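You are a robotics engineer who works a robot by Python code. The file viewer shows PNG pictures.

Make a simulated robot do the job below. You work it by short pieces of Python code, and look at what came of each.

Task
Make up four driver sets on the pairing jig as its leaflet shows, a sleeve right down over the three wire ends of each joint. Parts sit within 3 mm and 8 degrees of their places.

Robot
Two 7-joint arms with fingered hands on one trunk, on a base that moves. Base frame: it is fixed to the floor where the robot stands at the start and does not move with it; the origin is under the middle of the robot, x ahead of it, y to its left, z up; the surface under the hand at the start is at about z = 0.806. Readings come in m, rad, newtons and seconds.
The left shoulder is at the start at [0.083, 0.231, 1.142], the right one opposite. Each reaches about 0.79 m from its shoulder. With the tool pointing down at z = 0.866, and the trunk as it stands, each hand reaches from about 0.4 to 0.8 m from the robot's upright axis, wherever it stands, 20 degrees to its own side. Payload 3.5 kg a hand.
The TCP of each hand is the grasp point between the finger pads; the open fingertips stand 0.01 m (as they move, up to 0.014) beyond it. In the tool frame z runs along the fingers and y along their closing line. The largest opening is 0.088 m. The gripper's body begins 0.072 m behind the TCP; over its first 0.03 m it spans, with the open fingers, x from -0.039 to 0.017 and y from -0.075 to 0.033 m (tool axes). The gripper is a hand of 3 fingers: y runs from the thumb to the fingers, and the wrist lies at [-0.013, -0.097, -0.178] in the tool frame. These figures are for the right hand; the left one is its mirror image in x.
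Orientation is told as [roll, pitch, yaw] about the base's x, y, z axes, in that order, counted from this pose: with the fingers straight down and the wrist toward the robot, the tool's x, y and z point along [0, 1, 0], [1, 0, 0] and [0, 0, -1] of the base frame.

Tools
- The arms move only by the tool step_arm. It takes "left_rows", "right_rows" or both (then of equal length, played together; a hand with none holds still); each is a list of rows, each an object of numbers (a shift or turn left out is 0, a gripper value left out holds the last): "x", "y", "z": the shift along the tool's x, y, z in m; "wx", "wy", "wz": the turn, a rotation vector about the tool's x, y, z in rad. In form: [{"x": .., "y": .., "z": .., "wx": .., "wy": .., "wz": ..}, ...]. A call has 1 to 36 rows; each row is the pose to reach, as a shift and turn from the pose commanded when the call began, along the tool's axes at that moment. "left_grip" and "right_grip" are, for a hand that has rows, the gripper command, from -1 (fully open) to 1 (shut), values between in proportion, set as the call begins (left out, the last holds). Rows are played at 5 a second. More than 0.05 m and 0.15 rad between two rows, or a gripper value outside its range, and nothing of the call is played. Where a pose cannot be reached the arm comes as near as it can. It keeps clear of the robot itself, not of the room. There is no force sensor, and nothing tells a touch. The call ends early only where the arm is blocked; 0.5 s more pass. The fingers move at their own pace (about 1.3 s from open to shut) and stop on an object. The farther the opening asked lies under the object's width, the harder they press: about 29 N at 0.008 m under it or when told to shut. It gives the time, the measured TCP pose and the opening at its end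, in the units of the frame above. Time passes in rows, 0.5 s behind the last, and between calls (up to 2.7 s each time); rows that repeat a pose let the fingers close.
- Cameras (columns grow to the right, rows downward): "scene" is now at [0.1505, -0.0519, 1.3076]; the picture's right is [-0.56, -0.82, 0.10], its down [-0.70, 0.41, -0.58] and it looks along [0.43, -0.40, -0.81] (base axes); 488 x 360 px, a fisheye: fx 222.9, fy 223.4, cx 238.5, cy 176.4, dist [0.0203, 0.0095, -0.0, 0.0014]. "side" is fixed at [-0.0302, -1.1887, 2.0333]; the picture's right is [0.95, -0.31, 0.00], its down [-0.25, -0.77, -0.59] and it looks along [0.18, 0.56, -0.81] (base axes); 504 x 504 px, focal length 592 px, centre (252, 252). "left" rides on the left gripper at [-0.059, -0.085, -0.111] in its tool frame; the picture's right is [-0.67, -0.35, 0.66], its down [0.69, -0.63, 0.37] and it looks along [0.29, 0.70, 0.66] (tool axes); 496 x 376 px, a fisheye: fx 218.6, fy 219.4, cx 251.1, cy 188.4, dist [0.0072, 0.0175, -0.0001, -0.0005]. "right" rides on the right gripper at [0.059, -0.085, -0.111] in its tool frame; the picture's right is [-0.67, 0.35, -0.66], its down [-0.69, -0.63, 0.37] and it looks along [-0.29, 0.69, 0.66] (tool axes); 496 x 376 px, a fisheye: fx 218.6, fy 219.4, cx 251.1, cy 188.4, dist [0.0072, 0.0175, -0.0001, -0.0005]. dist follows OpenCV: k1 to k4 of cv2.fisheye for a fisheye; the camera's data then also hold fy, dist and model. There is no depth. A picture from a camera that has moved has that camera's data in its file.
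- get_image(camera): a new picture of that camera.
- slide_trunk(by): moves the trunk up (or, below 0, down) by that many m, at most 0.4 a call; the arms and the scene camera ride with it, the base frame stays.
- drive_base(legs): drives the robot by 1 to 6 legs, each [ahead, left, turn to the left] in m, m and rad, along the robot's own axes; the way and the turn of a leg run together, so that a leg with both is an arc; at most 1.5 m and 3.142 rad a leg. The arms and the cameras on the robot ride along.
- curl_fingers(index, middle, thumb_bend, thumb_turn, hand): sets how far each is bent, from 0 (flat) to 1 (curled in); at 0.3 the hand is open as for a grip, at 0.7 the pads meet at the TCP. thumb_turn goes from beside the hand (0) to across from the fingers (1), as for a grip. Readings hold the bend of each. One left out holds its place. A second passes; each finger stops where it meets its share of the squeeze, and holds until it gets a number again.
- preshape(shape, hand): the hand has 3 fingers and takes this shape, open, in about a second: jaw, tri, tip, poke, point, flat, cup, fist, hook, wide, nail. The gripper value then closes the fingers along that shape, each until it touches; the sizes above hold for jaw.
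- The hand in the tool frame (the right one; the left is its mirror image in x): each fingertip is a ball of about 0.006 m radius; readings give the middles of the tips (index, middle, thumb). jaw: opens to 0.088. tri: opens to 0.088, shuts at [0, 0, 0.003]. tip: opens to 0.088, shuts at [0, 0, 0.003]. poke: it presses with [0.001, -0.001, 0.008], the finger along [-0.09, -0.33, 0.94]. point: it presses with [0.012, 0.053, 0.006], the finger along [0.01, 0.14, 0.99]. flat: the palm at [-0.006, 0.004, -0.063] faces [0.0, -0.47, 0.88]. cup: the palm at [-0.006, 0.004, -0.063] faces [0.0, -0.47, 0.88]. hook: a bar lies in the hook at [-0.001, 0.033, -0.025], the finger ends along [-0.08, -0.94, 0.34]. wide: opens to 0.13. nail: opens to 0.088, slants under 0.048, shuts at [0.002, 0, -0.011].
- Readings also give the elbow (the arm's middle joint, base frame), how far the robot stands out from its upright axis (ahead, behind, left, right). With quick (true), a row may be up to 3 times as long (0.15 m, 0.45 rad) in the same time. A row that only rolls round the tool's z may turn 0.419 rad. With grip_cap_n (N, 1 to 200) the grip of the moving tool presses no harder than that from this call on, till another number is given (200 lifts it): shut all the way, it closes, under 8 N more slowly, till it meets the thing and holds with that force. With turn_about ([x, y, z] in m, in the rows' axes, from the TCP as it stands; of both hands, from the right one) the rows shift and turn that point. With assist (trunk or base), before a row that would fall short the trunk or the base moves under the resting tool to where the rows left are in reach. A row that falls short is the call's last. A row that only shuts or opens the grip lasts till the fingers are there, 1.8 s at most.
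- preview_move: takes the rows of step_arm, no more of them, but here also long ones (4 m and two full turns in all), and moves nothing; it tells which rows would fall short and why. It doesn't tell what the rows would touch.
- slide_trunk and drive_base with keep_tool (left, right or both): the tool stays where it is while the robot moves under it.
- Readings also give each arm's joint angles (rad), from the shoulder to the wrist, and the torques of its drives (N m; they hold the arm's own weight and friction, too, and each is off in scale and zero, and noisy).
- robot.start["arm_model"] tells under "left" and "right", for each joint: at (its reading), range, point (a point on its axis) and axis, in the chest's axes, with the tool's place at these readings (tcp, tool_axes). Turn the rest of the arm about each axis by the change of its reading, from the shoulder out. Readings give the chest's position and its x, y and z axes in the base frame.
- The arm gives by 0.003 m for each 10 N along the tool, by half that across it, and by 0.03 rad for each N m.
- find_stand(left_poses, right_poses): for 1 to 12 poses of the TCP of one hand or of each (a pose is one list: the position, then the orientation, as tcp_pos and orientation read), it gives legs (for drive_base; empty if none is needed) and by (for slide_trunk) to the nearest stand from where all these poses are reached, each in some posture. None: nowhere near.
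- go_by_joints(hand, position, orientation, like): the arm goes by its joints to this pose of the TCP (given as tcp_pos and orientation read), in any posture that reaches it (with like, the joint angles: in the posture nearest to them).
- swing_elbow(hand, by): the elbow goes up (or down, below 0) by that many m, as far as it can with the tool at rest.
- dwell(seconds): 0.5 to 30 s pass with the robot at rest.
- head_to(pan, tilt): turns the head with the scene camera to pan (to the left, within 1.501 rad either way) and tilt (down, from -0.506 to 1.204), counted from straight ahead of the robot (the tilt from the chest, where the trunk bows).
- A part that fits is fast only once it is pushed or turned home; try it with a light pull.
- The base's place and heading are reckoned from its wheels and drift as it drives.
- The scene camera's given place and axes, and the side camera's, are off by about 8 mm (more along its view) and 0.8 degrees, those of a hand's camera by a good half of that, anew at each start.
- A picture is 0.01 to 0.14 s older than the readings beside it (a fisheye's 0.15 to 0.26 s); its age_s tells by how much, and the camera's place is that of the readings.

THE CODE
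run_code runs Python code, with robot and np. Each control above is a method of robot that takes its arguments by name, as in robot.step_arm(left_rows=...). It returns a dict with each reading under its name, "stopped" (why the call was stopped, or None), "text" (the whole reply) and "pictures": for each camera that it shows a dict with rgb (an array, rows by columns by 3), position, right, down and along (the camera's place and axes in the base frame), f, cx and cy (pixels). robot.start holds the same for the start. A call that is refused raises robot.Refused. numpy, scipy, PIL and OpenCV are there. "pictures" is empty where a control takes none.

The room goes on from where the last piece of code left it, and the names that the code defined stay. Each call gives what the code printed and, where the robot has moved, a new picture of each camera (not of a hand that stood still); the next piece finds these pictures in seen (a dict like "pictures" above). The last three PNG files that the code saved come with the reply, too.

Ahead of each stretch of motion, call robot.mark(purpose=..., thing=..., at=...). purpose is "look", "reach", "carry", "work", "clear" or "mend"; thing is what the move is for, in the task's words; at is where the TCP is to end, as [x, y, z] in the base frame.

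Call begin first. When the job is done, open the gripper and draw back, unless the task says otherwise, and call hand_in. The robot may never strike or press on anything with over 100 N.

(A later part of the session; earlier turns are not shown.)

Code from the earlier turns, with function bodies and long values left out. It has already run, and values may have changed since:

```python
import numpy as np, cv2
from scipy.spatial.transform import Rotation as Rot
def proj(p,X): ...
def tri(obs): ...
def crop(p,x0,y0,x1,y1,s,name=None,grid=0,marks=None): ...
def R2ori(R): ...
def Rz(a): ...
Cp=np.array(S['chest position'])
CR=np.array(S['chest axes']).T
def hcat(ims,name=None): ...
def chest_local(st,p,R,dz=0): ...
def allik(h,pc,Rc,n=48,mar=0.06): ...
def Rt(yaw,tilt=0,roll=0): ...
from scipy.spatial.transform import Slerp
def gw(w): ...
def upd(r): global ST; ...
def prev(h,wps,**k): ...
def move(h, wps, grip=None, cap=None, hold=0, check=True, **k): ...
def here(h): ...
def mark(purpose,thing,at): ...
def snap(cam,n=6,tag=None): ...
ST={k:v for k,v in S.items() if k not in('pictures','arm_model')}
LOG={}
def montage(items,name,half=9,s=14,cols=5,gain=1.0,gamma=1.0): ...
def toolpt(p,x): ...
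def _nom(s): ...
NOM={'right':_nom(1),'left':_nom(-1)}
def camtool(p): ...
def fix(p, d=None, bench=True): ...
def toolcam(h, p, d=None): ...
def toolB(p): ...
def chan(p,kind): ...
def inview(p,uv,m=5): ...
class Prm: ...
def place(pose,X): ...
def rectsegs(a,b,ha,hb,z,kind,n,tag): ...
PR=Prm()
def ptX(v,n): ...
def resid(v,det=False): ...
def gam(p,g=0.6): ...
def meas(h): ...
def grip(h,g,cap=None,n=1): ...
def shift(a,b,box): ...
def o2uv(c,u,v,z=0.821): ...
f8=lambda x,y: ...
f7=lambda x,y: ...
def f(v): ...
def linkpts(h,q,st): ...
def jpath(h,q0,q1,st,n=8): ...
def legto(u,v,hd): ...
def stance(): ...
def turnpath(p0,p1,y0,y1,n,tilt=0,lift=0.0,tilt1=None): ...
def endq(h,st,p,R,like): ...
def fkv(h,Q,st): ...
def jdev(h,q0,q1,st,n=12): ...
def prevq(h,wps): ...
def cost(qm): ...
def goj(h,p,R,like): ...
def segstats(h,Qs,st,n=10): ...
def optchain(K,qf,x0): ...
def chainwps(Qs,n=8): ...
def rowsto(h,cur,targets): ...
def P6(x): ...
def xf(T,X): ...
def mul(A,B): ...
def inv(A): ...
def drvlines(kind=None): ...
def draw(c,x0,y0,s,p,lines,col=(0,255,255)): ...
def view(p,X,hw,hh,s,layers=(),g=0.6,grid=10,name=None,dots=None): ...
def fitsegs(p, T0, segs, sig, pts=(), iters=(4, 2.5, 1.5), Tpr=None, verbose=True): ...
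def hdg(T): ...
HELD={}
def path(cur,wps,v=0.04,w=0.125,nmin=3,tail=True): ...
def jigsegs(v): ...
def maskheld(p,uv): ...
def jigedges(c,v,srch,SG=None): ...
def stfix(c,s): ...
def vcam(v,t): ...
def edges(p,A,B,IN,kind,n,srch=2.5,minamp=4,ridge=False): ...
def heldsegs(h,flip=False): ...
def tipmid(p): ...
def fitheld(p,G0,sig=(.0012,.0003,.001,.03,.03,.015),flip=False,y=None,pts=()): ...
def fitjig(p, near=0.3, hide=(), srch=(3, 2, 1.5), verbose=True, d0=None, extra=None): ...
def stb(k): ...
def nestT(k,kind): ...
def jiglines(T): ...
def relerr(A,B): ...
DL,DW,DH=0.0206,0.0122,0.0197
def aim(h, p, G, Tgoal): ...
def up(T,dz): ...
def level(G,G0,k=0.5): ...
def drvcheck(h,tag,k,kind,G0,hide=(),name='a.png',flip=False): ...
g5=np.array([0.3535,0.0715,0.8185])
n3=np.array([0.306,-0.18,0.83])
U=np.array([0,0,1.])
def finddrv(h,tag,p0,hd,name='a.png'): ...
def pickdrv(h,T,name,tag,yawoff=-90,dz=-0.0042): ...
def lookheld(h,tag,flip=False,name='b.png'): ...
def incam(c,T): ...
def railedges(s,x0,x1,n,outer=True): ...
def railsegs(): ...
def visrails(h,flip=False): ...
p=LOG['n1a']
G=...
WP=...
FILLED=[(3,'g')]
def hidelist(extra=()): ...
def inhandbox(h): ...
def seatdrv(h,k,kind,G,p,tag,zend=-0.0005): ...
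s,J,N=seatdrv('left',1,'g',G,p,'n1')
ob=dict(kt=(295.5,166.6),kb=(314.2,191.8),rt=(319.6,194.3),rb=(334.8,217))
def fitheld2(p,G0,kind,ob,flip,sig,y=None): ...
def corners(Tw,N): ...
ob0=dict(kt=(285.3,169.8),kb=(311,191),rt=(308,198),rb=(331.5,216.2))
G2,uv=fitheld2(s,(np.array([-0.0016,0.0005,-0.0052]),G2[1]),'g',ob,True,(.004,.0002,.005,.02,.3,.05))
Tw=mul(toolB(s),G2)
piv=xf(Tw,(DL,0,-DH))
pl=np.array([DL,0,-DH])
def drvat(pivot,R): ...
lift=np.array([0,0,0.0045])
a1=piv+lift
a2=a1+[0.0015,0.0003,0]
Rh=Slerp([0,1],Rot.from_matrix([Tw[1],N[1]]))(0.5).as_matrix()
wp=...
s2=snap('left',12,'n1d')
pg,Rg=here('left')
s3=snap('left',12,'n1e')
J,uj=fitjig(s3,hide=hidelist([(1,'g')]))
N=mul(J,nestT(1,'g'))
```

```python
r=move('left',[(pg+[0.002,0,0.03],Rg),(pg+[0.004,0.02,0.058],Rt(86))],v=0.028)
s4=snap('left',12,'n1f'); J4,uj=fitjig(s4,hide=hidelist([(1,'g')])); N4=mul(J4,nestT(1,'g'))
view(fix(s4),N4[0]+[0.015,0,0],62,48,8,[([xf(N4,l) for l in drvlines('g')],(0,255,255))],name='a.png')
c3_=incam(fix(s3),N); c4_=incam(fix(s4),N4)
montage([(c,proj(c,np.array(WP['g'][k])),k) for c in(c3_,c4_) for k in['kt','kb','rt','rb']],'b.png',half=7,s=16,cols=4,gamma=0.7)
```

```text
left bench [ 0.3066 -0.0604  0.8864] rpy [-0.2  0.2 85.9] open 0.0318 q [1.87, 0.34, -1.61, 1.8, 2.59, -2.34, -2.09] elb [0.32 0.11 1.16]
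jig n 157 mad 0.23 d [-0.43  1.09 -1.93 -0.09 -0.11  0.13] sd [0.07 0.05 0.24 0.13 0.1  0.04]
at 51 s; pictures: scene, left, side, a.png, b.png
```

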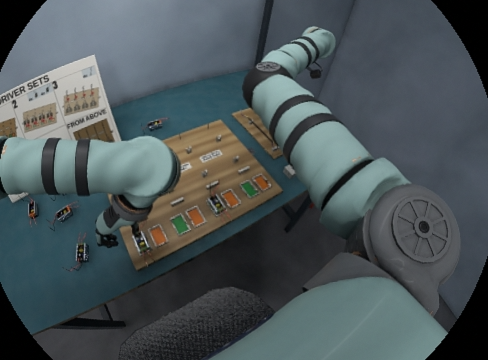

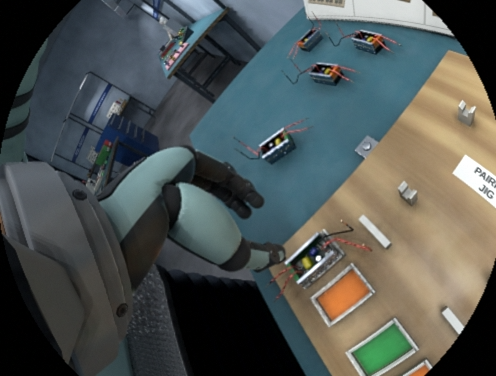

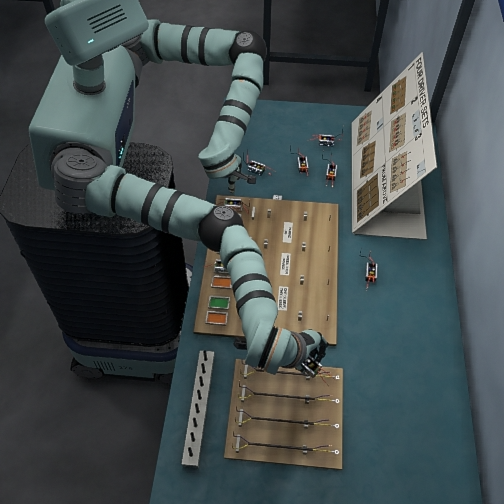

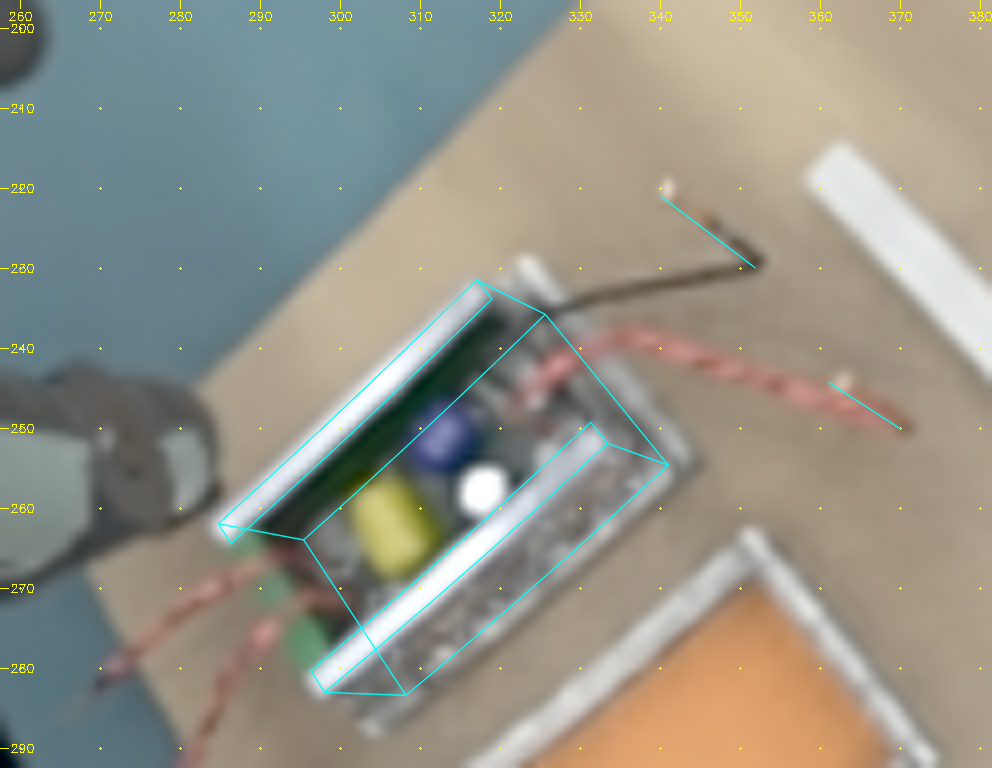

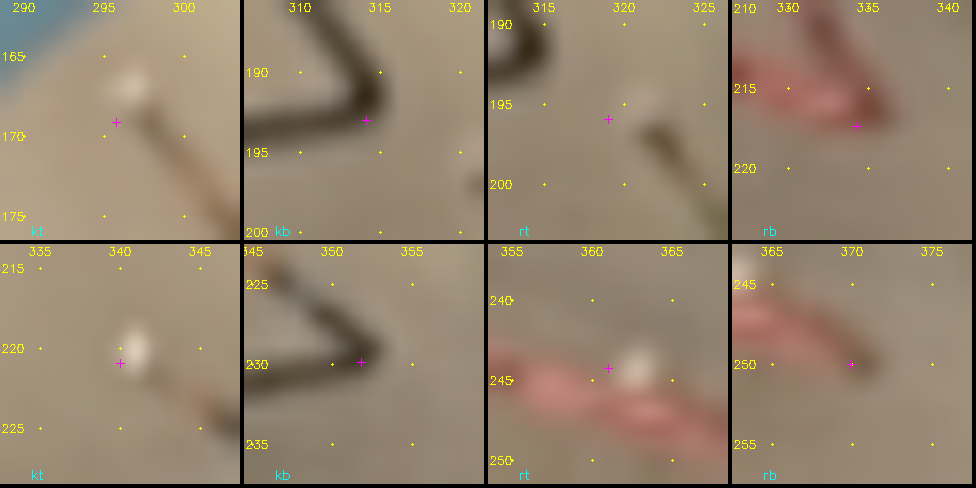

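```python
for k,a,b in[('kt',(296.7,166.9),(341,220.1)),('kb',(314.6,191.8),(352.7,229.2)),('rt',(321.2,194.8),(362.7,244.3)),('rb',(335.7,216.5),(371,250))]:
    X,e=tri([(c3_,a),(c4_,b)]); print(k,(X*1e3).round(1),e)
DL,DW,DH=0.0209,0.0124,0.020
WP={'g':dict(kb=(.0441,-.0078,-.0055),kt=(.0441,-.0078,.0257),rb=(.0441,-.0317,-.0055),rt=(.0441,-.0317,.0257)),'o':dict(kb=(.0441,.0317,-.0055),kt=(.0441,.0317,.0257),rb=(.0441,.0078,-.0055),rt=(.0441,.0078,.0257))}
WIRES={k:{n:[w[n+'b'],w[n+'t']] for n in'kr'} for k,w in WP.items()}
N4=mul(J4,nestT(1,'g')); c=fix(s4); c['mask']=False
T,uv=fitsegs(c,N4,railsegs(),[.003,.003,.002,.02,.05,.03],pts=[(WP['g'][k],np.array(u),0.4) for k,u in dict(kt=(341,220.1),kb=(352.7,229.2),rt=(362.7,244.3),rb=(371,250)).items()]); print('seated',relerr(T,N4))
FILLED.append((1,'g'))
mark('reach','green driver near the jig',g5)
r=move('left',[([0.335,0.02,0.892],Rt(78)),(g5+0.065*U,Rt(72.7))],grip=gw(0.046))
T=finddrv('left','d5',g5,162.7,name='b.png')
```

```text
kt [44.5 -8.7 27.4] [array([-0.05,  0.02]), array([ 0.04, -0.02])]
kb [44.3 -8.3 -3.8] [array([ 0.24, -0.09]), array([-0.19,  0.09])]
rt [ 44.4 -32.6  27.1] [array([-0.19,  0.06]), array([ 0.14, -0.06])]
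rb [ 44.2 -32.3  -3.2] [array([-0.13,  0.04]), array([ 0.1 , -0.04])]
fit n 51 rms/sig 0.50 d(mm,deg) [ 0.01 -0.54  0.89  0.43  0.34  0.15] sd [0.22 0.29 0.69 0.42 0.42 0.22]
seated [ 0.01 -0.54  0.89  0.43  0.33  0.15]
left bench [0.3539 0.0719 0.884 ] rpy [-0.1 -0.3 72.8] open 0.044 q [1.7, 0.78, -1.6, 2.1, 2.3, -2.43, -2.41] elb [0.31 0.26 1.15]
fit n 44 rms/sig 0.35 d(mm,deg) [-0.52 -2.2  -0.53 -0.   -0.   -2.76] sd [0.22 0.38 0.67 0.01 0.01 0.37]
[0.353  0.0693 0.8222] 159.9
at 52 s; pictures: scene, left, side, b.png
```

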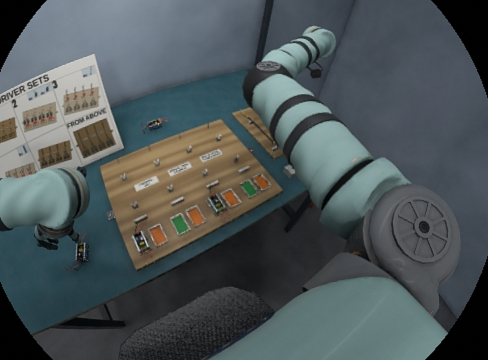

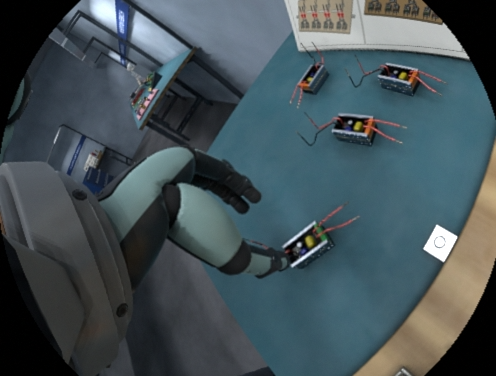

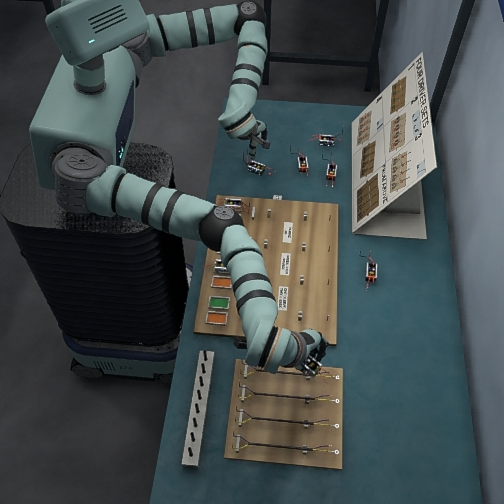

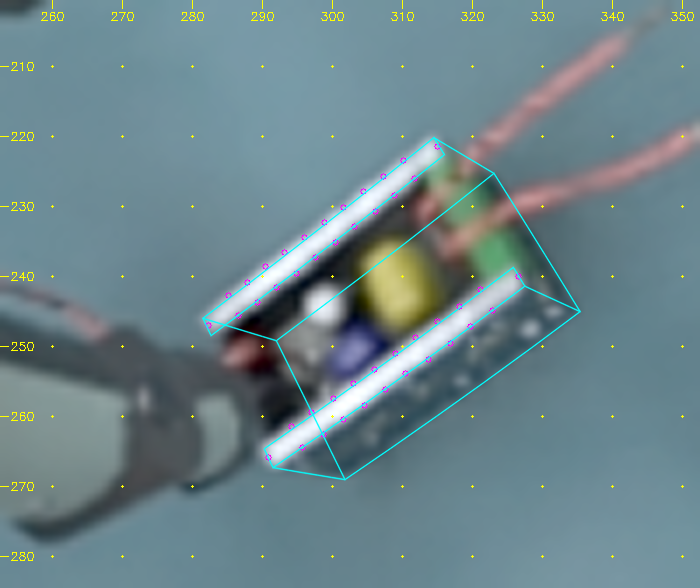

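```python
FLOOR=0.001
def nestT(k,kind): return (np.array([PR.v['nest'][0],stb(k)+(1 if kind=='g' else -1)*PR.v['nest'][1],DH+FLOOR]),np.eye(3))
def pickdrv(h,T,name,tag,yawoff=-90,dz=-0.004,cap=16):
    flip=yawoff>0; yaw=hdg(T)+yawoff; Rg=Rt(yaw); pg=T[0]+[0,0,dz]
    mark('reach',name,pg); move(h,[(pg+[0,0,0.022],Rg),(pg,Rg)],v=0.022)
    p=snap(h,8,tag+'a'); p['mask']=False; c=fix(p)
    T1,uv=fitsegs(c,T,heldsegs(h,flip),[.003,.003,.0012,1e-4,1e-4,.01],iters=(4,2.5,1.5)); G=mul(inv(toolB(p)),T1); print('in tool before closing',G[0].round(4))
    if abs(G[0][1])>0.004 or abs(G[0][0])>0.005 or not -0.0065<G[0][2]<-0.001:
        view(c,T1[0],55,50,9,[([xf(T1,l) for l in drvlines()],(0,255,255))],name='a.png',dots=uv); raise RuntimeError('check')
    grip(h,gw(0.012),cap=cap); HELD[h]=(G[0],np.diag([-1,1,-1.]) if flip else np.diag([1,-1,-1.]))
    return here(h)
def lookheld(h,tag,flip=False,name='b.png',kind=None):
    p=snap(h,12,tag); p['held']=True; G,uv=fitheld(p,HELD[h],flip=flip,sig=(.0015,.0003,.0015,.02,.03,.02),y=tipmid(p)); print('G',G[0].round(4),'tips mid',round(tipmid(p),4))
    view(toolcam(h,p),G[0]+[0,0,0.008],45,40,8,[([xf(G,l) for l in drvlines(kind)],(0,255,255))],name=name,dots=uv); return G
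pg,Rg=pickdrv('left',T,'green driver near the jig','d5')
mark('carry','green driver near the jig',n3)
r=move('left',[(pg+0.035*U,Rg),(pg+[0,0,0.075],Rt(76)),([0.32,0.04,0.905],Rt(130)),([0.31,0.0,0.905],Rt(190)),([0.31,-0.09,0.905],Rt(245)),([0.306,-0.17,0.893],Rt(268)),(n3+0.036*U,Rt(270))],w=0.14)
G=lookheld('left','n3a')
p=LOG['n3a']; J,uj=fitjig(p,hide=hidelist()); N=mul(J,nestT(2,'g')); print(relerr(mul(toolB(p),G),N))
view(fix(p),N[0],100,80,5,[(jiglines(J),(255,128,0))],name='a.png',dots=uj)
```

```text
left bench [0.3524 0.0678 0.8176] rpy [-0.1  0.1 69.9] open 0.044 q [1.49, 0.72, -1.58, 2.05, 2.08, -2.46, -2.44] elb [0.3  0.26 1.09]
fit n 31 rms/sig 0.54 d(mm,deg) [ 0.09  0.31 -3.66  0.    0.   -0.31] sd [0.15 0.6  0.72 0.01 0.01 0.42]
in tool before closing [-0.0001  0.0019 -0.0009]
Traceback (most recent call last):
  File "code70", line 16, in <module>
    pg,Rg=pickdrv('left',T,'green driver near the jig','d5')
          ~~~~~~~^^^^^^^^^^^^^^^^^^^^^^^^^^^^^^^^^^^^^^^^^^^
  File "code70", line 10, in pickdrv
    view(c,T1[0],55,50,9,[([xf(T1,l) for l in drvlines()],(0,255,255))],name='a.png',dots=uv); raise RuntimeError('check')
                                                                                               ^^^^^^^^^^^^^^^^^^^^^^^^^^^
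RuntimeError: check
at 54 s; pictures: scene, left, side, a.png
```

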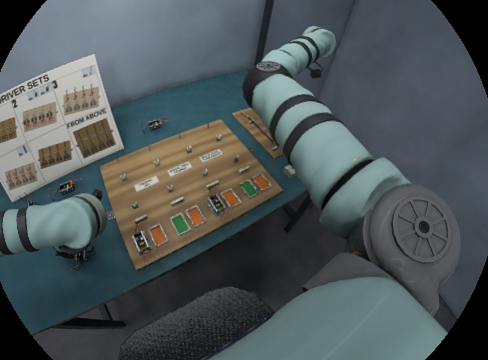

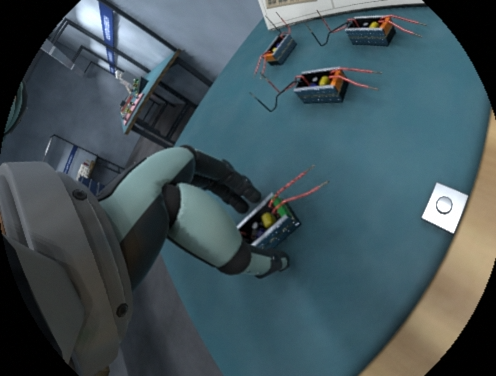

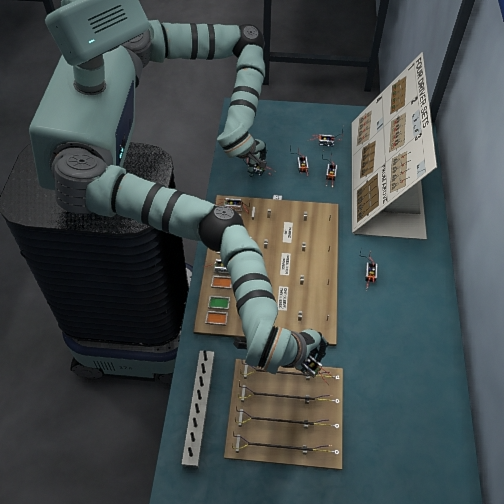

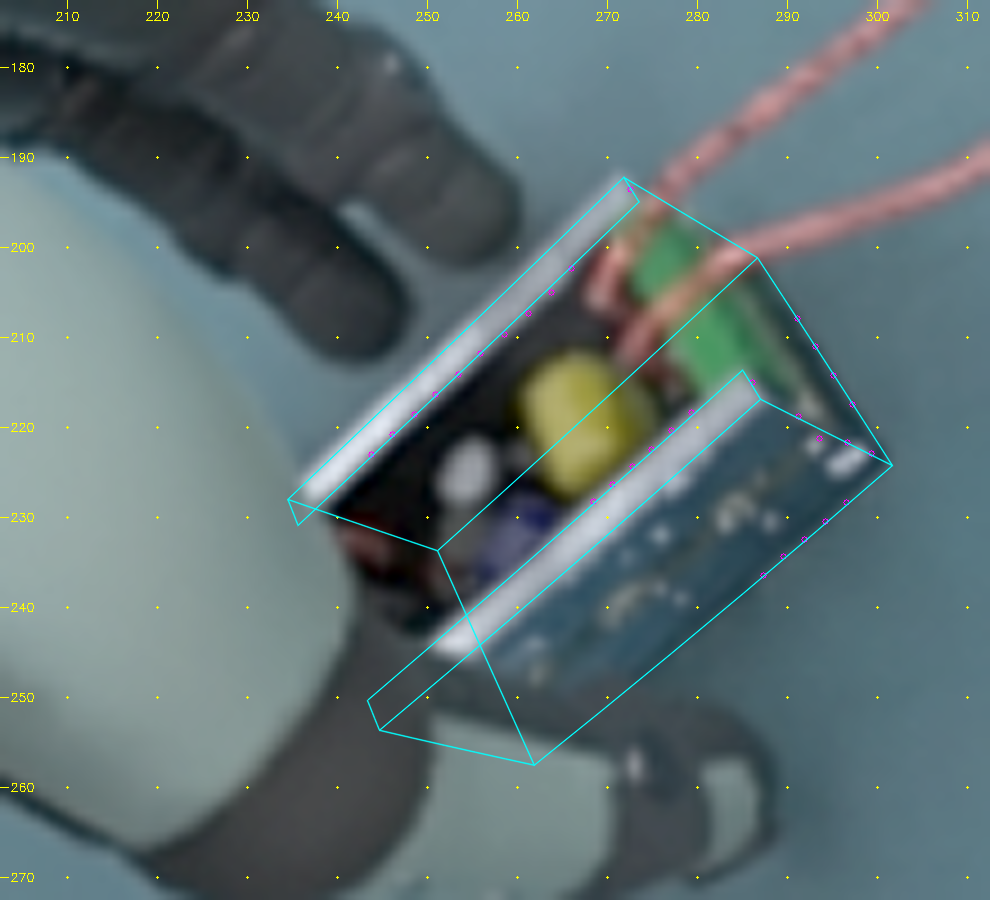

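```python
def pickdrv(h,T,name,tag,yawoff=-90,dz=-0.004,cap=16):
    flip=yawoff>0; yaw=hdg(T)+yawoff; Rg=Rt(yaw); pg=T[0]+[0,0,dz]
    mark('reach',name,pg); move(h,[(pg+[0,0,0.022],Rg),(pg,Rg)],v=0.022)
    p=snap(h,8,tag+'a'); p['mask']=False; c=fix(p)
    T1,uv=fitsegs(c,T,heldsegs(h,flip),[.003,.003,.0012,1e-4,1e-4,.01],iters=(4,2.5,1.5)); G=mul(inv(toolB(p)),T1)
    d=G[0]-NOM[h][0]; g0=G[0]-d*G[0][1]/d[1]; print('in tool before closing',G[0].round(4),g0.round(4))
    if abs(G[0][1])>0.005 or abs(g0[0])>0.005 or not -0.0075<g0[2]<-0.001:
        view(c,T1[0],55,50,9,[([xf(T1,l) for l in drvlines()],(0,255,255))],name='a.png',dots=uv); raise RuntimeError('check')
    grip(h,gw(0.012),cap=cap); HELD[h]=(g0,np.diag([-1,1,-1.]) if flip else np.diag([1,-1,-1.]))
    return here(h)
grip('left',gw(0.012),cap=16); HELD['left']=(np.array([-0.001,0,-0.003]),np.diag([1,-1,-1.])); pg,Rg=here('left')
mark('carry','green driver near the jig',n3)
r=move('left',[(pg+0.035*U,Rg),(pg+[0,0,0.075],Rt(76)),([0.32,0.04,0.905],Rt(130)),([0.31,0.0,0.905],Rt(190)),([0.31,-0.09,0.905],Rt(245)),([0.306,-0.17,0.893],Rt(268)),(n3+0.036*U,Rt(270))],w=0.14)
G=lookheld('left','n3a')
p=LOG['n3a']; J,uj=fitjig(p,hide=hidelist()); N=mul(J,nestT(2,'g')); print(relerr(mul(toolB(p),G),N))
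view(fix(p),N[0],100,80,5,[(jiglines(J),(255,128,0))],name='a.png',dots=uj)
```

```text
left bench [0.3522 0.068  0.8176] rpy [-0.1  0.1 69.9] open 0.018 q [1.49, 0.72, -1.58, 2.05, 2.08, -2.46, -2.44] elb [0.3  0.26 1.09]
[[-0.0056, 0.0148, 0.0035], [0.0093, 0.016, 0.0028], [0.0005, -0.0157, 0.0021]]
left bench [ 0.3067 -0.1781  0.8667] rpy [ -0.4   0.  -89.8] open 0.018 q [2.26, 0.37, -2.17, 1.9, 2.07, 0.01, -0.09] elb [0.29 0.1  1.27]
fit n 33 rms/sig 0.79 d(mm,deg) [ 1.55  0.67  1.35 -0.87  1.21  0.45] sd [0.24 0.48 0.62 0.52 0.74 0.58]
G [ 0.0005  0.0002 -0.0017] tips mid -0.0004
jig n 184 mad 0.16 d [ 0.7   0.46  0.48 -0.13 -0.03  0.05] sd [0.08 0.07 0.19 0.07 0.07 0.04]
[ 1.49  2.01 33.9  -0.73 -0.78 -0.45]
at 61 s; pictures: scene, left, side, b.png, a.png
```

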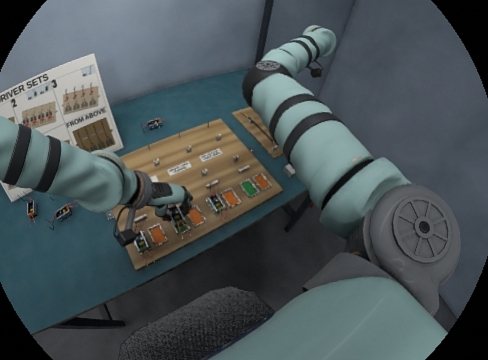

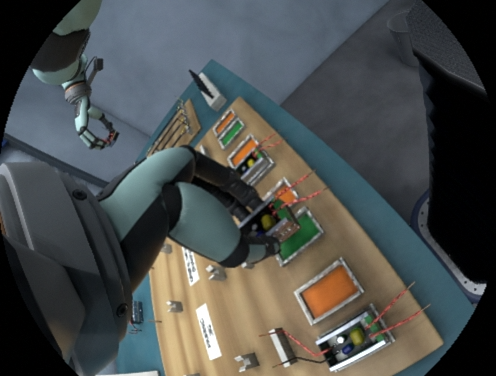

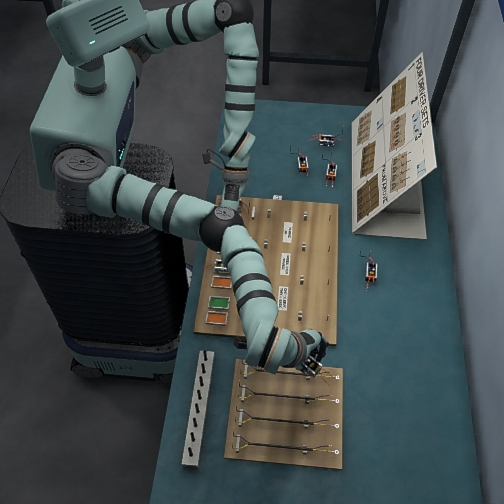

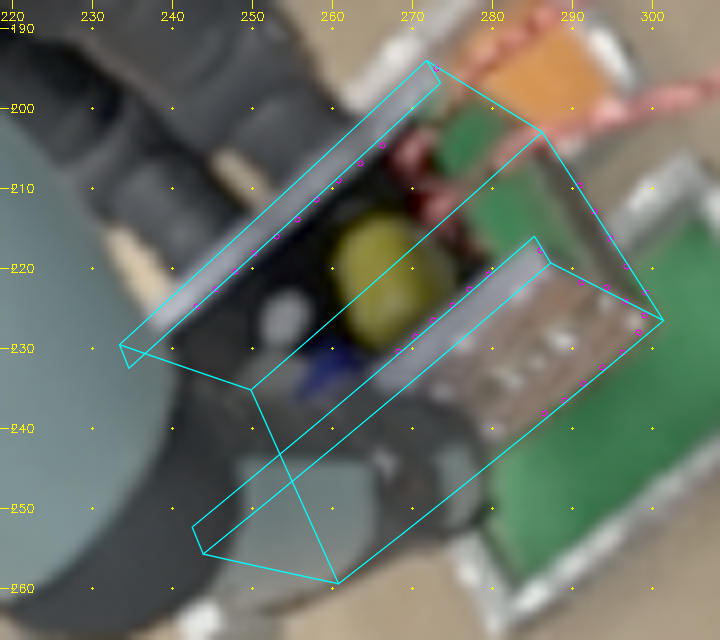

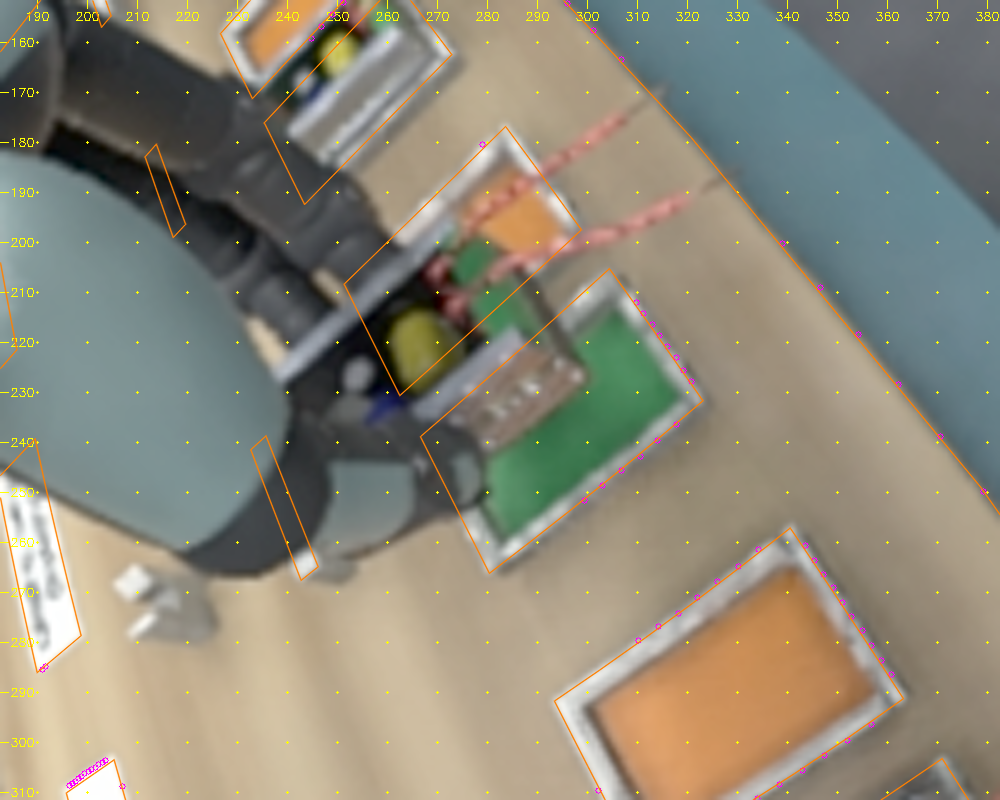

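```python
def toray(h,G,y):
    d=G[0]-NOM[h][0]; return (G[0]-d*(G[0][1]-y)/d[1],G[1])
def seatdrv(h,k,kind,G,p,tag,zend=-0.0002,hs=(0.0095,0.0075,0.0068)):
    J,uj=fitjig(p,hide=hidelist(),verbose=False); N=mul(J,nestT(k,kind)); q=p
    for i,z in enumerate(hs):
        tg=aim(h,q,G,up(N,z)); move(h,[(tg[0]+[0,0,0.008],tg[1]),tg] if i==0 else [tg],v=0.014)
        q=snap(h,12,tag+'b%d'%i); q['held']=True; J,uj=fitjig(q,hide=hidelist([(k,kind)]),verbose=False); N=mul(J,nestT(k,kind)); sh=shift(p['rgb'],q['rgb'],inhandbox(h)); e=relerr(mul(toolB(q),G),N); print('above',e,'slip px',sh)
        if np.abs(e[:2]).max()>3 or sh is None or np.abs(sh[0]).max()>1.2: raise RuntimeError('check')
        if np.abs(e[:2]).max()<0.45 and abs(e[5])<0.6: break
    tg=aim(h,q,G,up(N,zend)); move(h,[(tg[0]+[0,0,0.0062],tg[1]),tg],v=0.004)
    s=snap(h,12,tag+'c'); s['held']=True; J,uj=fitjig(s,hide=hidelist([(k,kind)]),verbose=False); N=mul(J,nestT(k,kind)); print('down',relerr(mul(toolB(s),G),N),'slip px',shift(q['rgb'],s['rgb'],inhandbox(h)),'dtorque',np.round(np.array(s['st'][h+'_joint torques'])-q['st'][h+'_joint torques'],1))
    view(fix(s),N[0]+[0.0,0,-0.005],55,45,8,[([xf(N,l) for l in drvlines(kind)],(0,255,255))],name='a.png')
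    return s,J,N
G=level(toray('left',G,-0.0004),HELD['left'],0.5)
s,J,N=seatdrv('left',2,'g',G,p,'n3')
```

```text
left bench [ 0.3064 -0.1822  0.8406] rpy [ -0.2   0.5 -89.4] open 0.0178 q [2.26, 0.28, -2.24, 1.87, 2.07, 0.11, -0.1] elb [0.29 0.07 1.26]
above [ 3.900e-01 -4.400e-01  1.017e+01  2.100e-01 -2.900e-01  1.000e-02] slip px (array([ 0.02, -0.15], dtype=float32), 0.964)
left bench [ 0.3063 -0.1819  0.83  ] rpy [ -0.6   0.2 -89.3] open 0.0179 q [2.24, 0.27, -2.26, 1.86, 2.06, 0.13, -0.11] elb [0.29 0.07 1.25]
down [ 0.03 -0.05  0.13 -0.13  0.07  0.02] slip px (array([-0.12, -0.3 ], dtype=float32), 0.969) dtorque [-0.7  0.3  0.   0.2 -0.1 -0.3 -0. ]
at 64 s; pictures: scene, left, side, a.png
```

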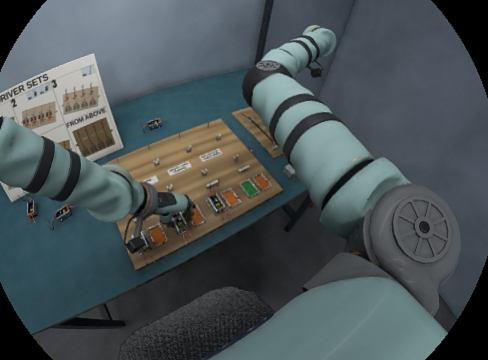

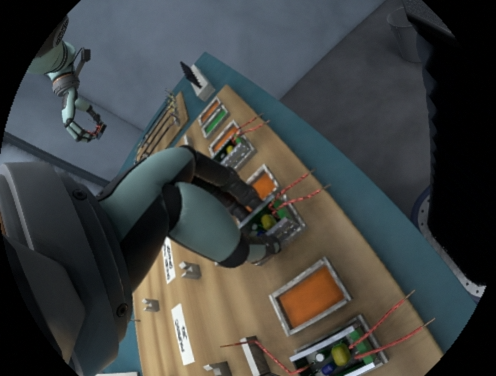

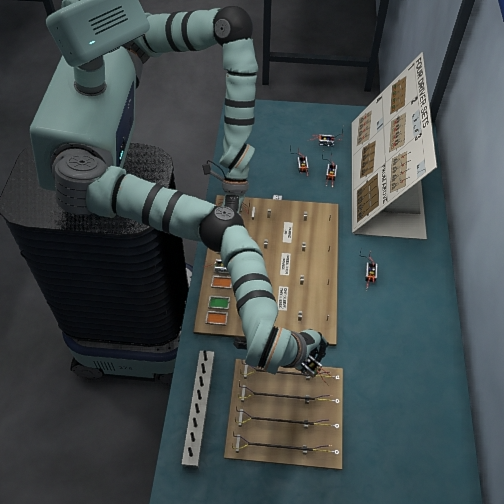

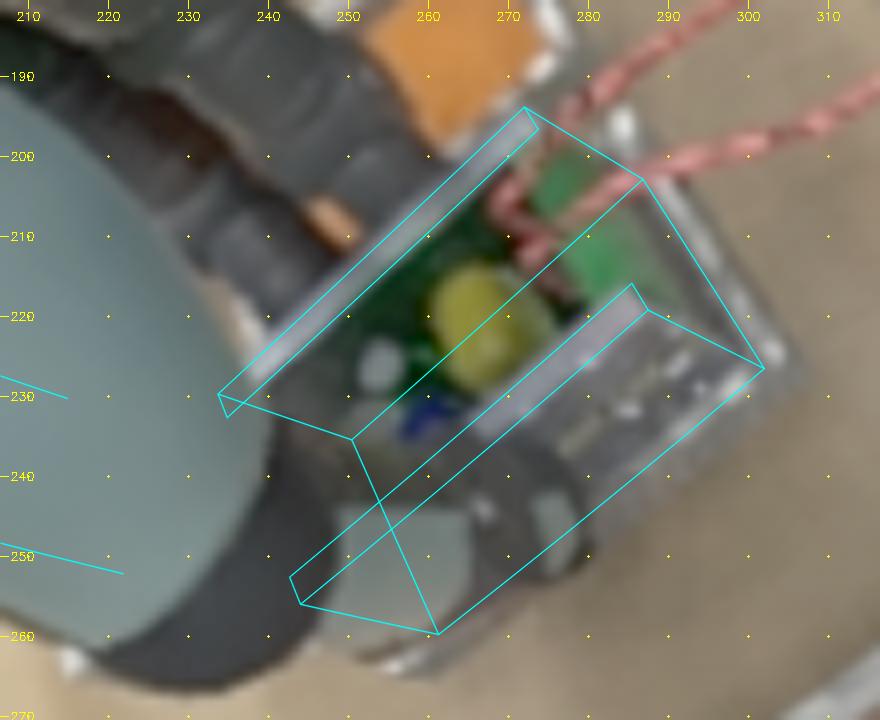

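```python
pg,Rg=here('left'); mark('clear','green driver in the second nest',[0.42,0.05,0.9])
grip('left',gw(0.030)); FILLED.append((2,'g'))
r=move('left',[(pg+0.03*U,Rg),(pg+[0.003,0.02,0.062],Rg),([0.36,-0.06,0.9],Rt(-90)),([0.50,0.085,0.895],Rt(-89))])
print(prevq('left',[([0.55,0.09,0.885],Rt(-89)),([0.55,0.09,0.82],Rt(-89))]))
p0,_=here('right')
for dv in(0.09,0.11,0.13):
    a=np.array([0.305,-0.38-dv,0.875]); print(dv,prevq('right',turnpath(p0,a,53,-90,6,-13,0.0)+[(a-[0,0,0.048],Rt(-90,-13))]))
```

```text
left bench [ 0.3064 -0.1817  0.83  ] rpy [ -0.6   0.2 -89.3] open 0.0285 q [2.24, 0.27, -2.25, 1.86, 2.06, 0.13, -0.11] elb [0.29 0.07 1.25]
[[-0.0043, 0.0207, 0.0036], [0.0092, 0.0196, 0.0031], [0.0003, -0.0213, 0.0026]]
left bench [0.5003 0.0831 0.8933] rpy [ -0.2  -0.2 -89.4] open 0.0289 q [1.55, 1.03, -1.46, 1.39, 2.58, -1.16, -0.83] elb [0.27 0.33 1.14]
(5, 5, 'every row is in reach')
0.09 (23, 23, 'every row is in reach')
0.11 (23, 23, 'every row is in reach')
0.13 (23, 23, 'every row is in reach')
at 69 s; pictures: scene, left, side
```

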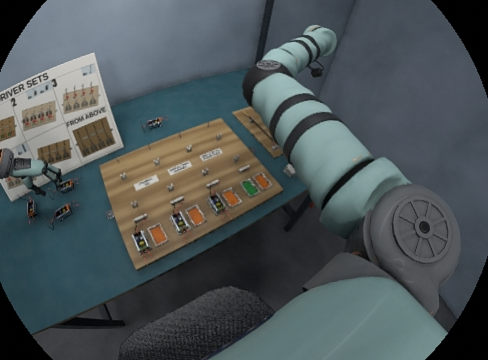

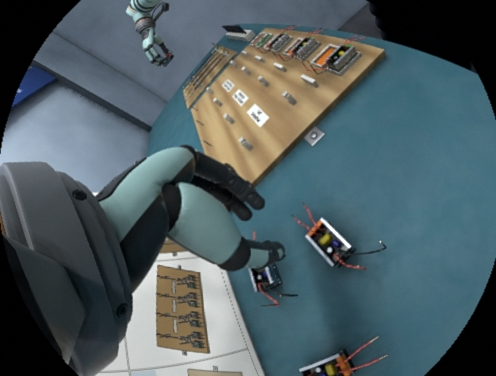

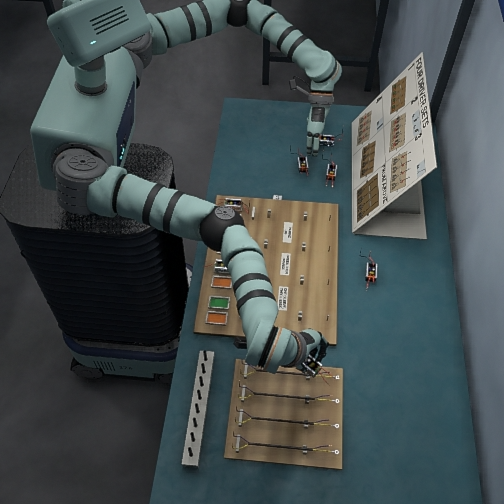

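```python
snap('left',8,'lo1')
n7=np.array([0.306,-0.381,0.83])
mark('carry','far green driver',n7)
r=upd(robot.drive_base(legs=[[0,0.10,0]])); st2=stance(); print(st2)
p0,R_=here('right')
wp=turnpath(p0,n7+[0,0,0.085],53,-90,6,-13,0.0); wp[-1]=(n7+[0.002,0,0.045],Rt(-90,-13))
r=move('right',wp,w=0.14)
GR0=(np.array([0.0,-0.0005,-0.003]),Rt(77.2,-13).T@Rz(np.radians(167.2))); HELD['right']=GR0
G=lookheld('right','n7a',kind='g')
p=LOG['n7a']; J,uj=fitjig(p,hide=hidelist(),srch=(5,3,2,1.5)); N=mul(J,nestT(4,'g')); print(relerr(mul(toolB(p),G),N))
view(fix(p),N[0],120,110,4,[(jiglines(J),(255,128,0))],name='a.png',dots=uj)
montage([(toolcam('right',p),proj(toolcam('right',p),xf(G,WP['g'][k])),k) for k in['kt','kb','rt','rb']],'c.png',half=7,s=16,cols=4,gamma=0.7)
```

```text
(np.float64(-0.06320656554041945), np.float64(0.017492286088006334), np.float64(0.2368430610970006))
right bench [ 0.3078 -0.3837  0.8727] rpy [-12.7  -0.1 -89.9] open 0.021 q [0.61, -0.11, 0.52, 2.16, 0.68, 2.87, 2.26] elb [ 0.15 -0.18  0.85]
fit n 30 rms/sig 0.88 d(mm,deg) [-1.72  0.58  1.46  0.44 -1.9   2.72] sd [0.23 0.47 0.52 0.5  0.75 0.7 ]
G [-0.0017 -0.0002 -0.0015] tips mid -0.0008
jig n 155 mad 0.33 d [ 3.05 -0.65 -0.56 -0.06 -0.25 -0.04] sd [0.04 0.06 0.13 0.1  0.07 0.04]
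[-1.83 -1.66 41.22 -0.26  1.89 -2.71]
at 76 s; pictures: scene, right, left, side, b.png, a.png, c.png
```

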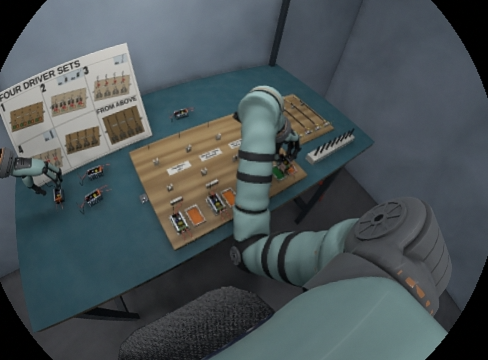

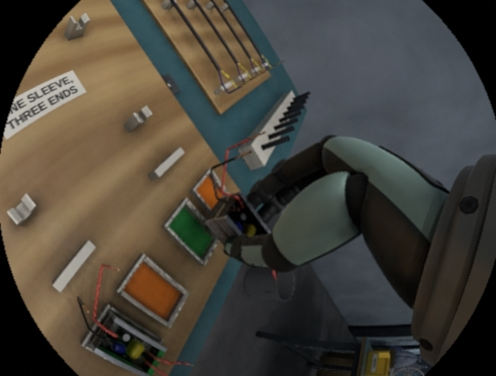

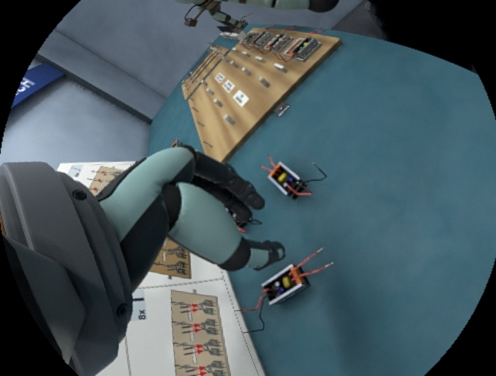

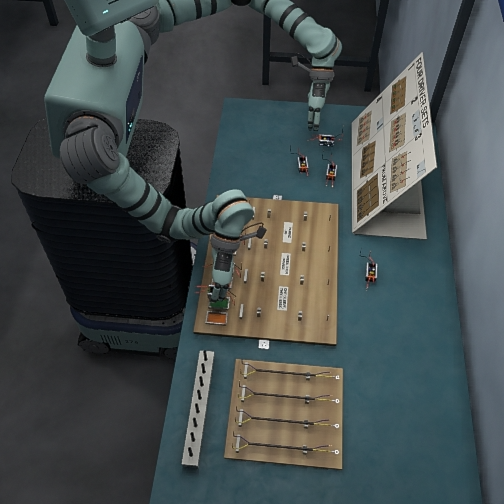

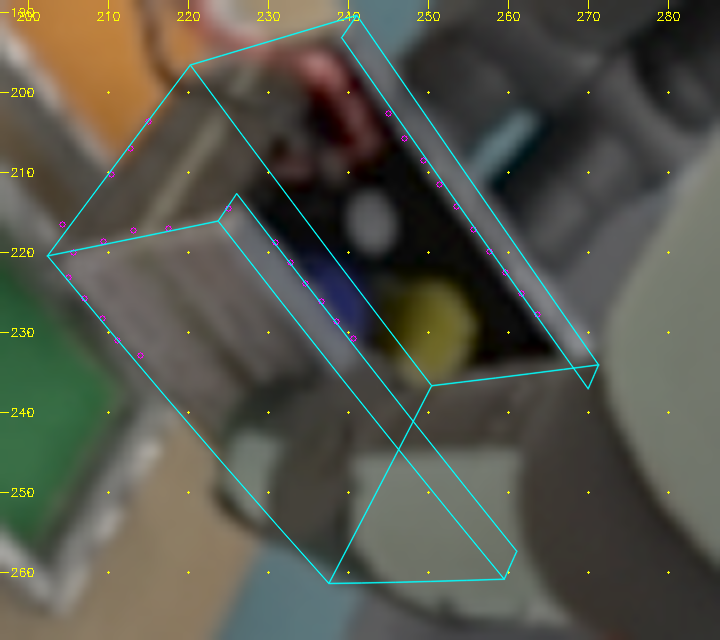

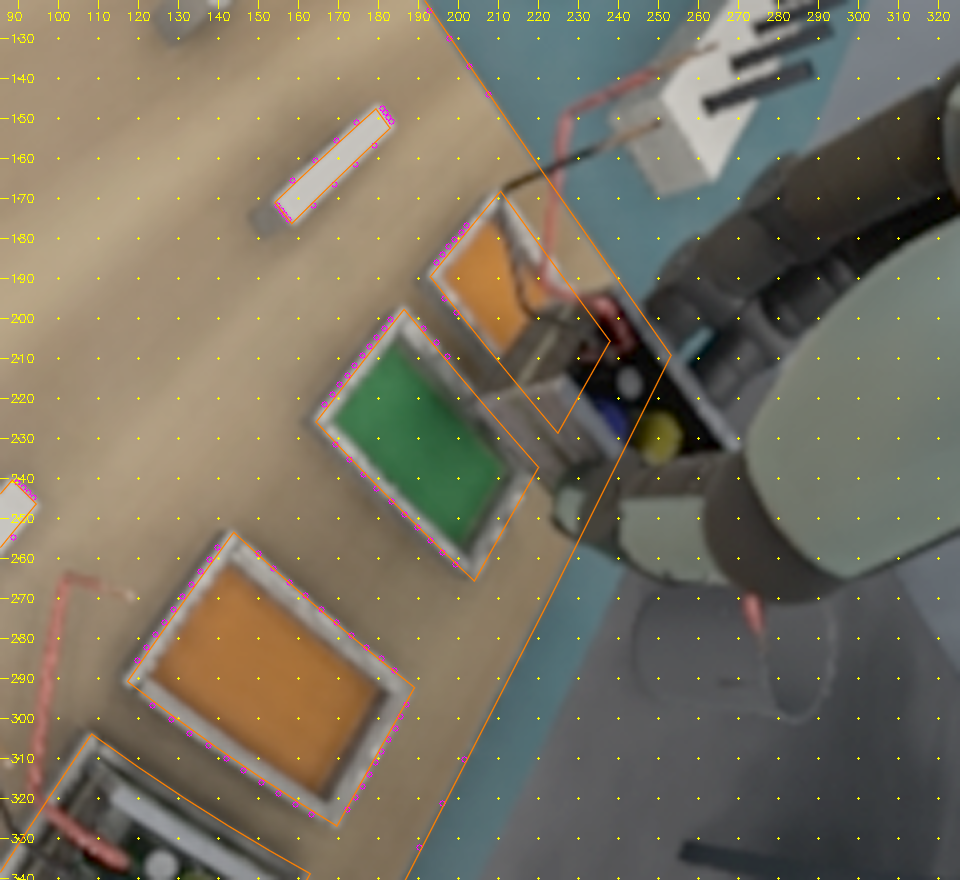

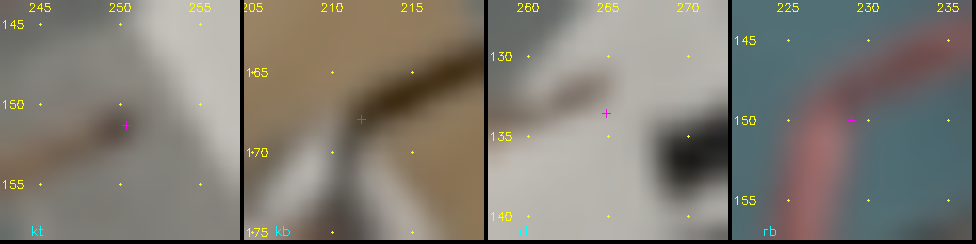

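```python
ob=dict(kt=(251.8,151.1),kb=(211.2,167.8),rt=(265.3,131.6),rb=(227.2,148.6))
G,uv=fitheld(p,G,sig=(.002,.0002,.002,.03,.05,.05),y=tipmid(p),pts=[(WP['g'][k],np.array(u),0.5) for k,u in ob.items()]); G=toray('right',G,tipmid(p)); print(G[0].round(4),relerr(mul(toolB(p),G),N))
view(toolcam('right',p),G[0]+[0.012,0.0,0.0],50,70,7,[([xf(G,l) for l in drvlines('g')],(0,255,255))],name='a.png',dots=uv)
tg=aim('right',p,G,up(N,-0.0005)); print(tg[0],np.degrees(R2ori(tg[1])),prevq('right',[tg]))
pc,Rc=chest_local(st2,tg[0],tg[1]); Q_,E=allik('right',pc,Rc,96,mar=-0.01); E=E@CR.T+Cp+[st2[0],st2[1],0]
for q,e in zip(Q_,E):
    if q[5]>0 and 0<q[2]<1.2: print(q.round(2),e.round(3))
```

```text
fit n 39 rms/sig 1.28 d(mm,deg) [ 0.41  0.29 -0.52  0.1   0.85 -0.91] sd [0.16 0.25 0.3  0.4  0.43 0.51]
[-0.0011 -0.0008 -0.0024] [-1.04 -1.08 41.95  0.08  1.06 -1.84]
[ 0.30912389 -0.38266552  0.83027134] [-11.69265563  -0.20207983 -88.03168839] (3, 3, 'every row is in reach')
[ 0.47 -0.05  0.41  2.09  0.92  2.81  2.52] [ 0.113 -0.206  0.834]
[ 0.5  -0.11  0.46  2.09  1.02  2.64  2.63] [ 0.118 -0.188  0.837]
[ 0.53 -0.17  0.52  2.09  1.08  2.5   2.7 ] [ 0.123 -0.171  0.842]
[ 0.56 -0.22  0.57  2.09  1.12  2.39  2.76] [ 0.128 -0.156  0.847]
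[ 0.6  -0.27  0.62  2.1   1.15  2.3   2.8 ] [ 0.133 -0.142  0.853]
[ 0.63 -0.31  0.68  2.1   1.17  2.21  2.83] [ 0.138 -0.129  0.86 ]
[ 0.67 -0.35  0.73  2.1   1.19  2.13  2.86] [ 0.142 -0.117  0.867]
[ 0.71 -0.38  0.79  2.1   1.2   2.06  2.88] [ 0.147 -0.107  0.874]
at 76 s; pictures: scene, side, a.png
```

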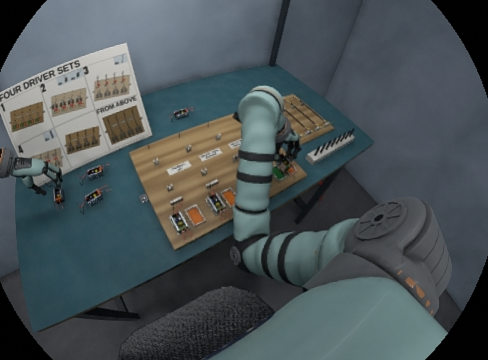

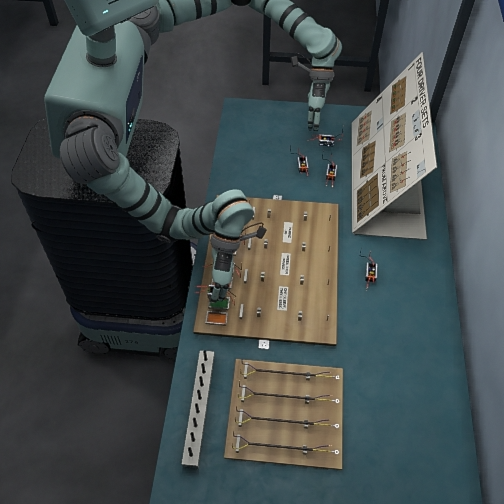

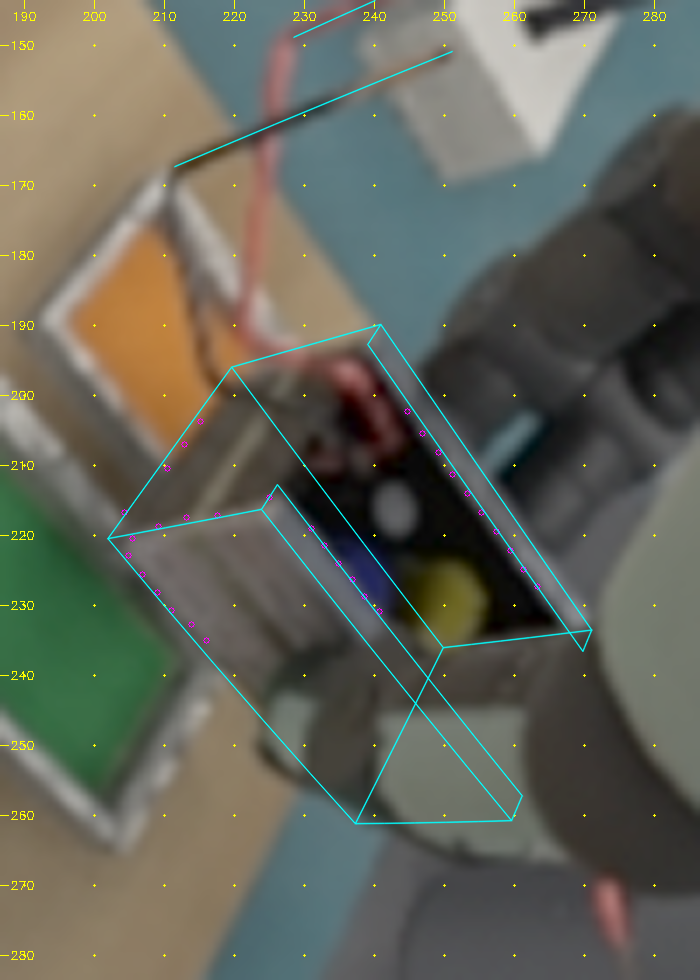

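```python
for t,ob_ in(('r6',dict(kt=(253,152),kb=(211.4,167.7),rt=(265.8,132),rb=(227.3,148.8))),('n7a',ob)):
  for sy in(0.003,0.0008):
    G1,uv=fitheld(LOG[t],G,sig=(.003,sy,.004,.03,.05,.05),y=-0.0008,pts=[(WP['g'][k],np.array(u),0.5) for k,u in ob_.items()]); print(t,G1[0].round(4),relerr(mul(toolB(p),G1),N))
view(toolcam('right',p),G1[0]+[0.012,0.0,0.0],50,70,7,[([xf(G1,l) for l in drvlines('g')],(0,255,255))],name='a.png',dots=uv)
# the seated driver of the third nest, seen from above in the same picture
c=fix(p); N3=mul(J,nestT(3,'g')); view(c,N3[0]+[0.015,-0.005,0],65,60,7,[([xf(N3,l) for l in drvlines('g')],(0,255,255))],name='b.png')
```

```text
fit n 40 rms/sig 0.82 d(mm,deg) [-0.58 -0.3  -0.48  0.25  0.71 -1.7 ] sd [0.16 0.34 0.39 0.37 0.41 0.49]
r6 [-0.0017 -0.0011 -0.0029] [-1.5  -0.77 42.55  0.72  0.35 -0.23]
fit n 40 rms/sig 0.82 d(mm,deg) [-0.59 -0.27 -0.44  0.25  0.73 -1.71] sd [0.16 0.32 0.36 0.37 0.41 0.48]
r6 [-0.0017 -0.0011 -0.0029] [-1.51 -0.8  42.51  0.71  0.34 -0.21]
fit n 39 rms/sig 1.20 d(mm,deg) [-0.35  1.16  1.32 -0.15  0.48 -0.62] sd [0.18 0.44 0.5  0.42 0.5  0.57]
n7a [-0.0015  0.0004 -0.0011] [-1.67 -2.23 40.74  0.08  0.58 -1.19]
fit n 39 rms/sig 1.21 d(mm,deg) [-0.31  0.95  1.1  -0.14  0.38 -0.5 ] sd [0.18 0.41 0.46 0.41 0.48 0.55]
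n7a [-0.0014  0.0001 -0.0013] [-1.58 -2.03 40.95  0.06  0.67 -1.32]
at 76 s; pictures: a.png, b.png
```

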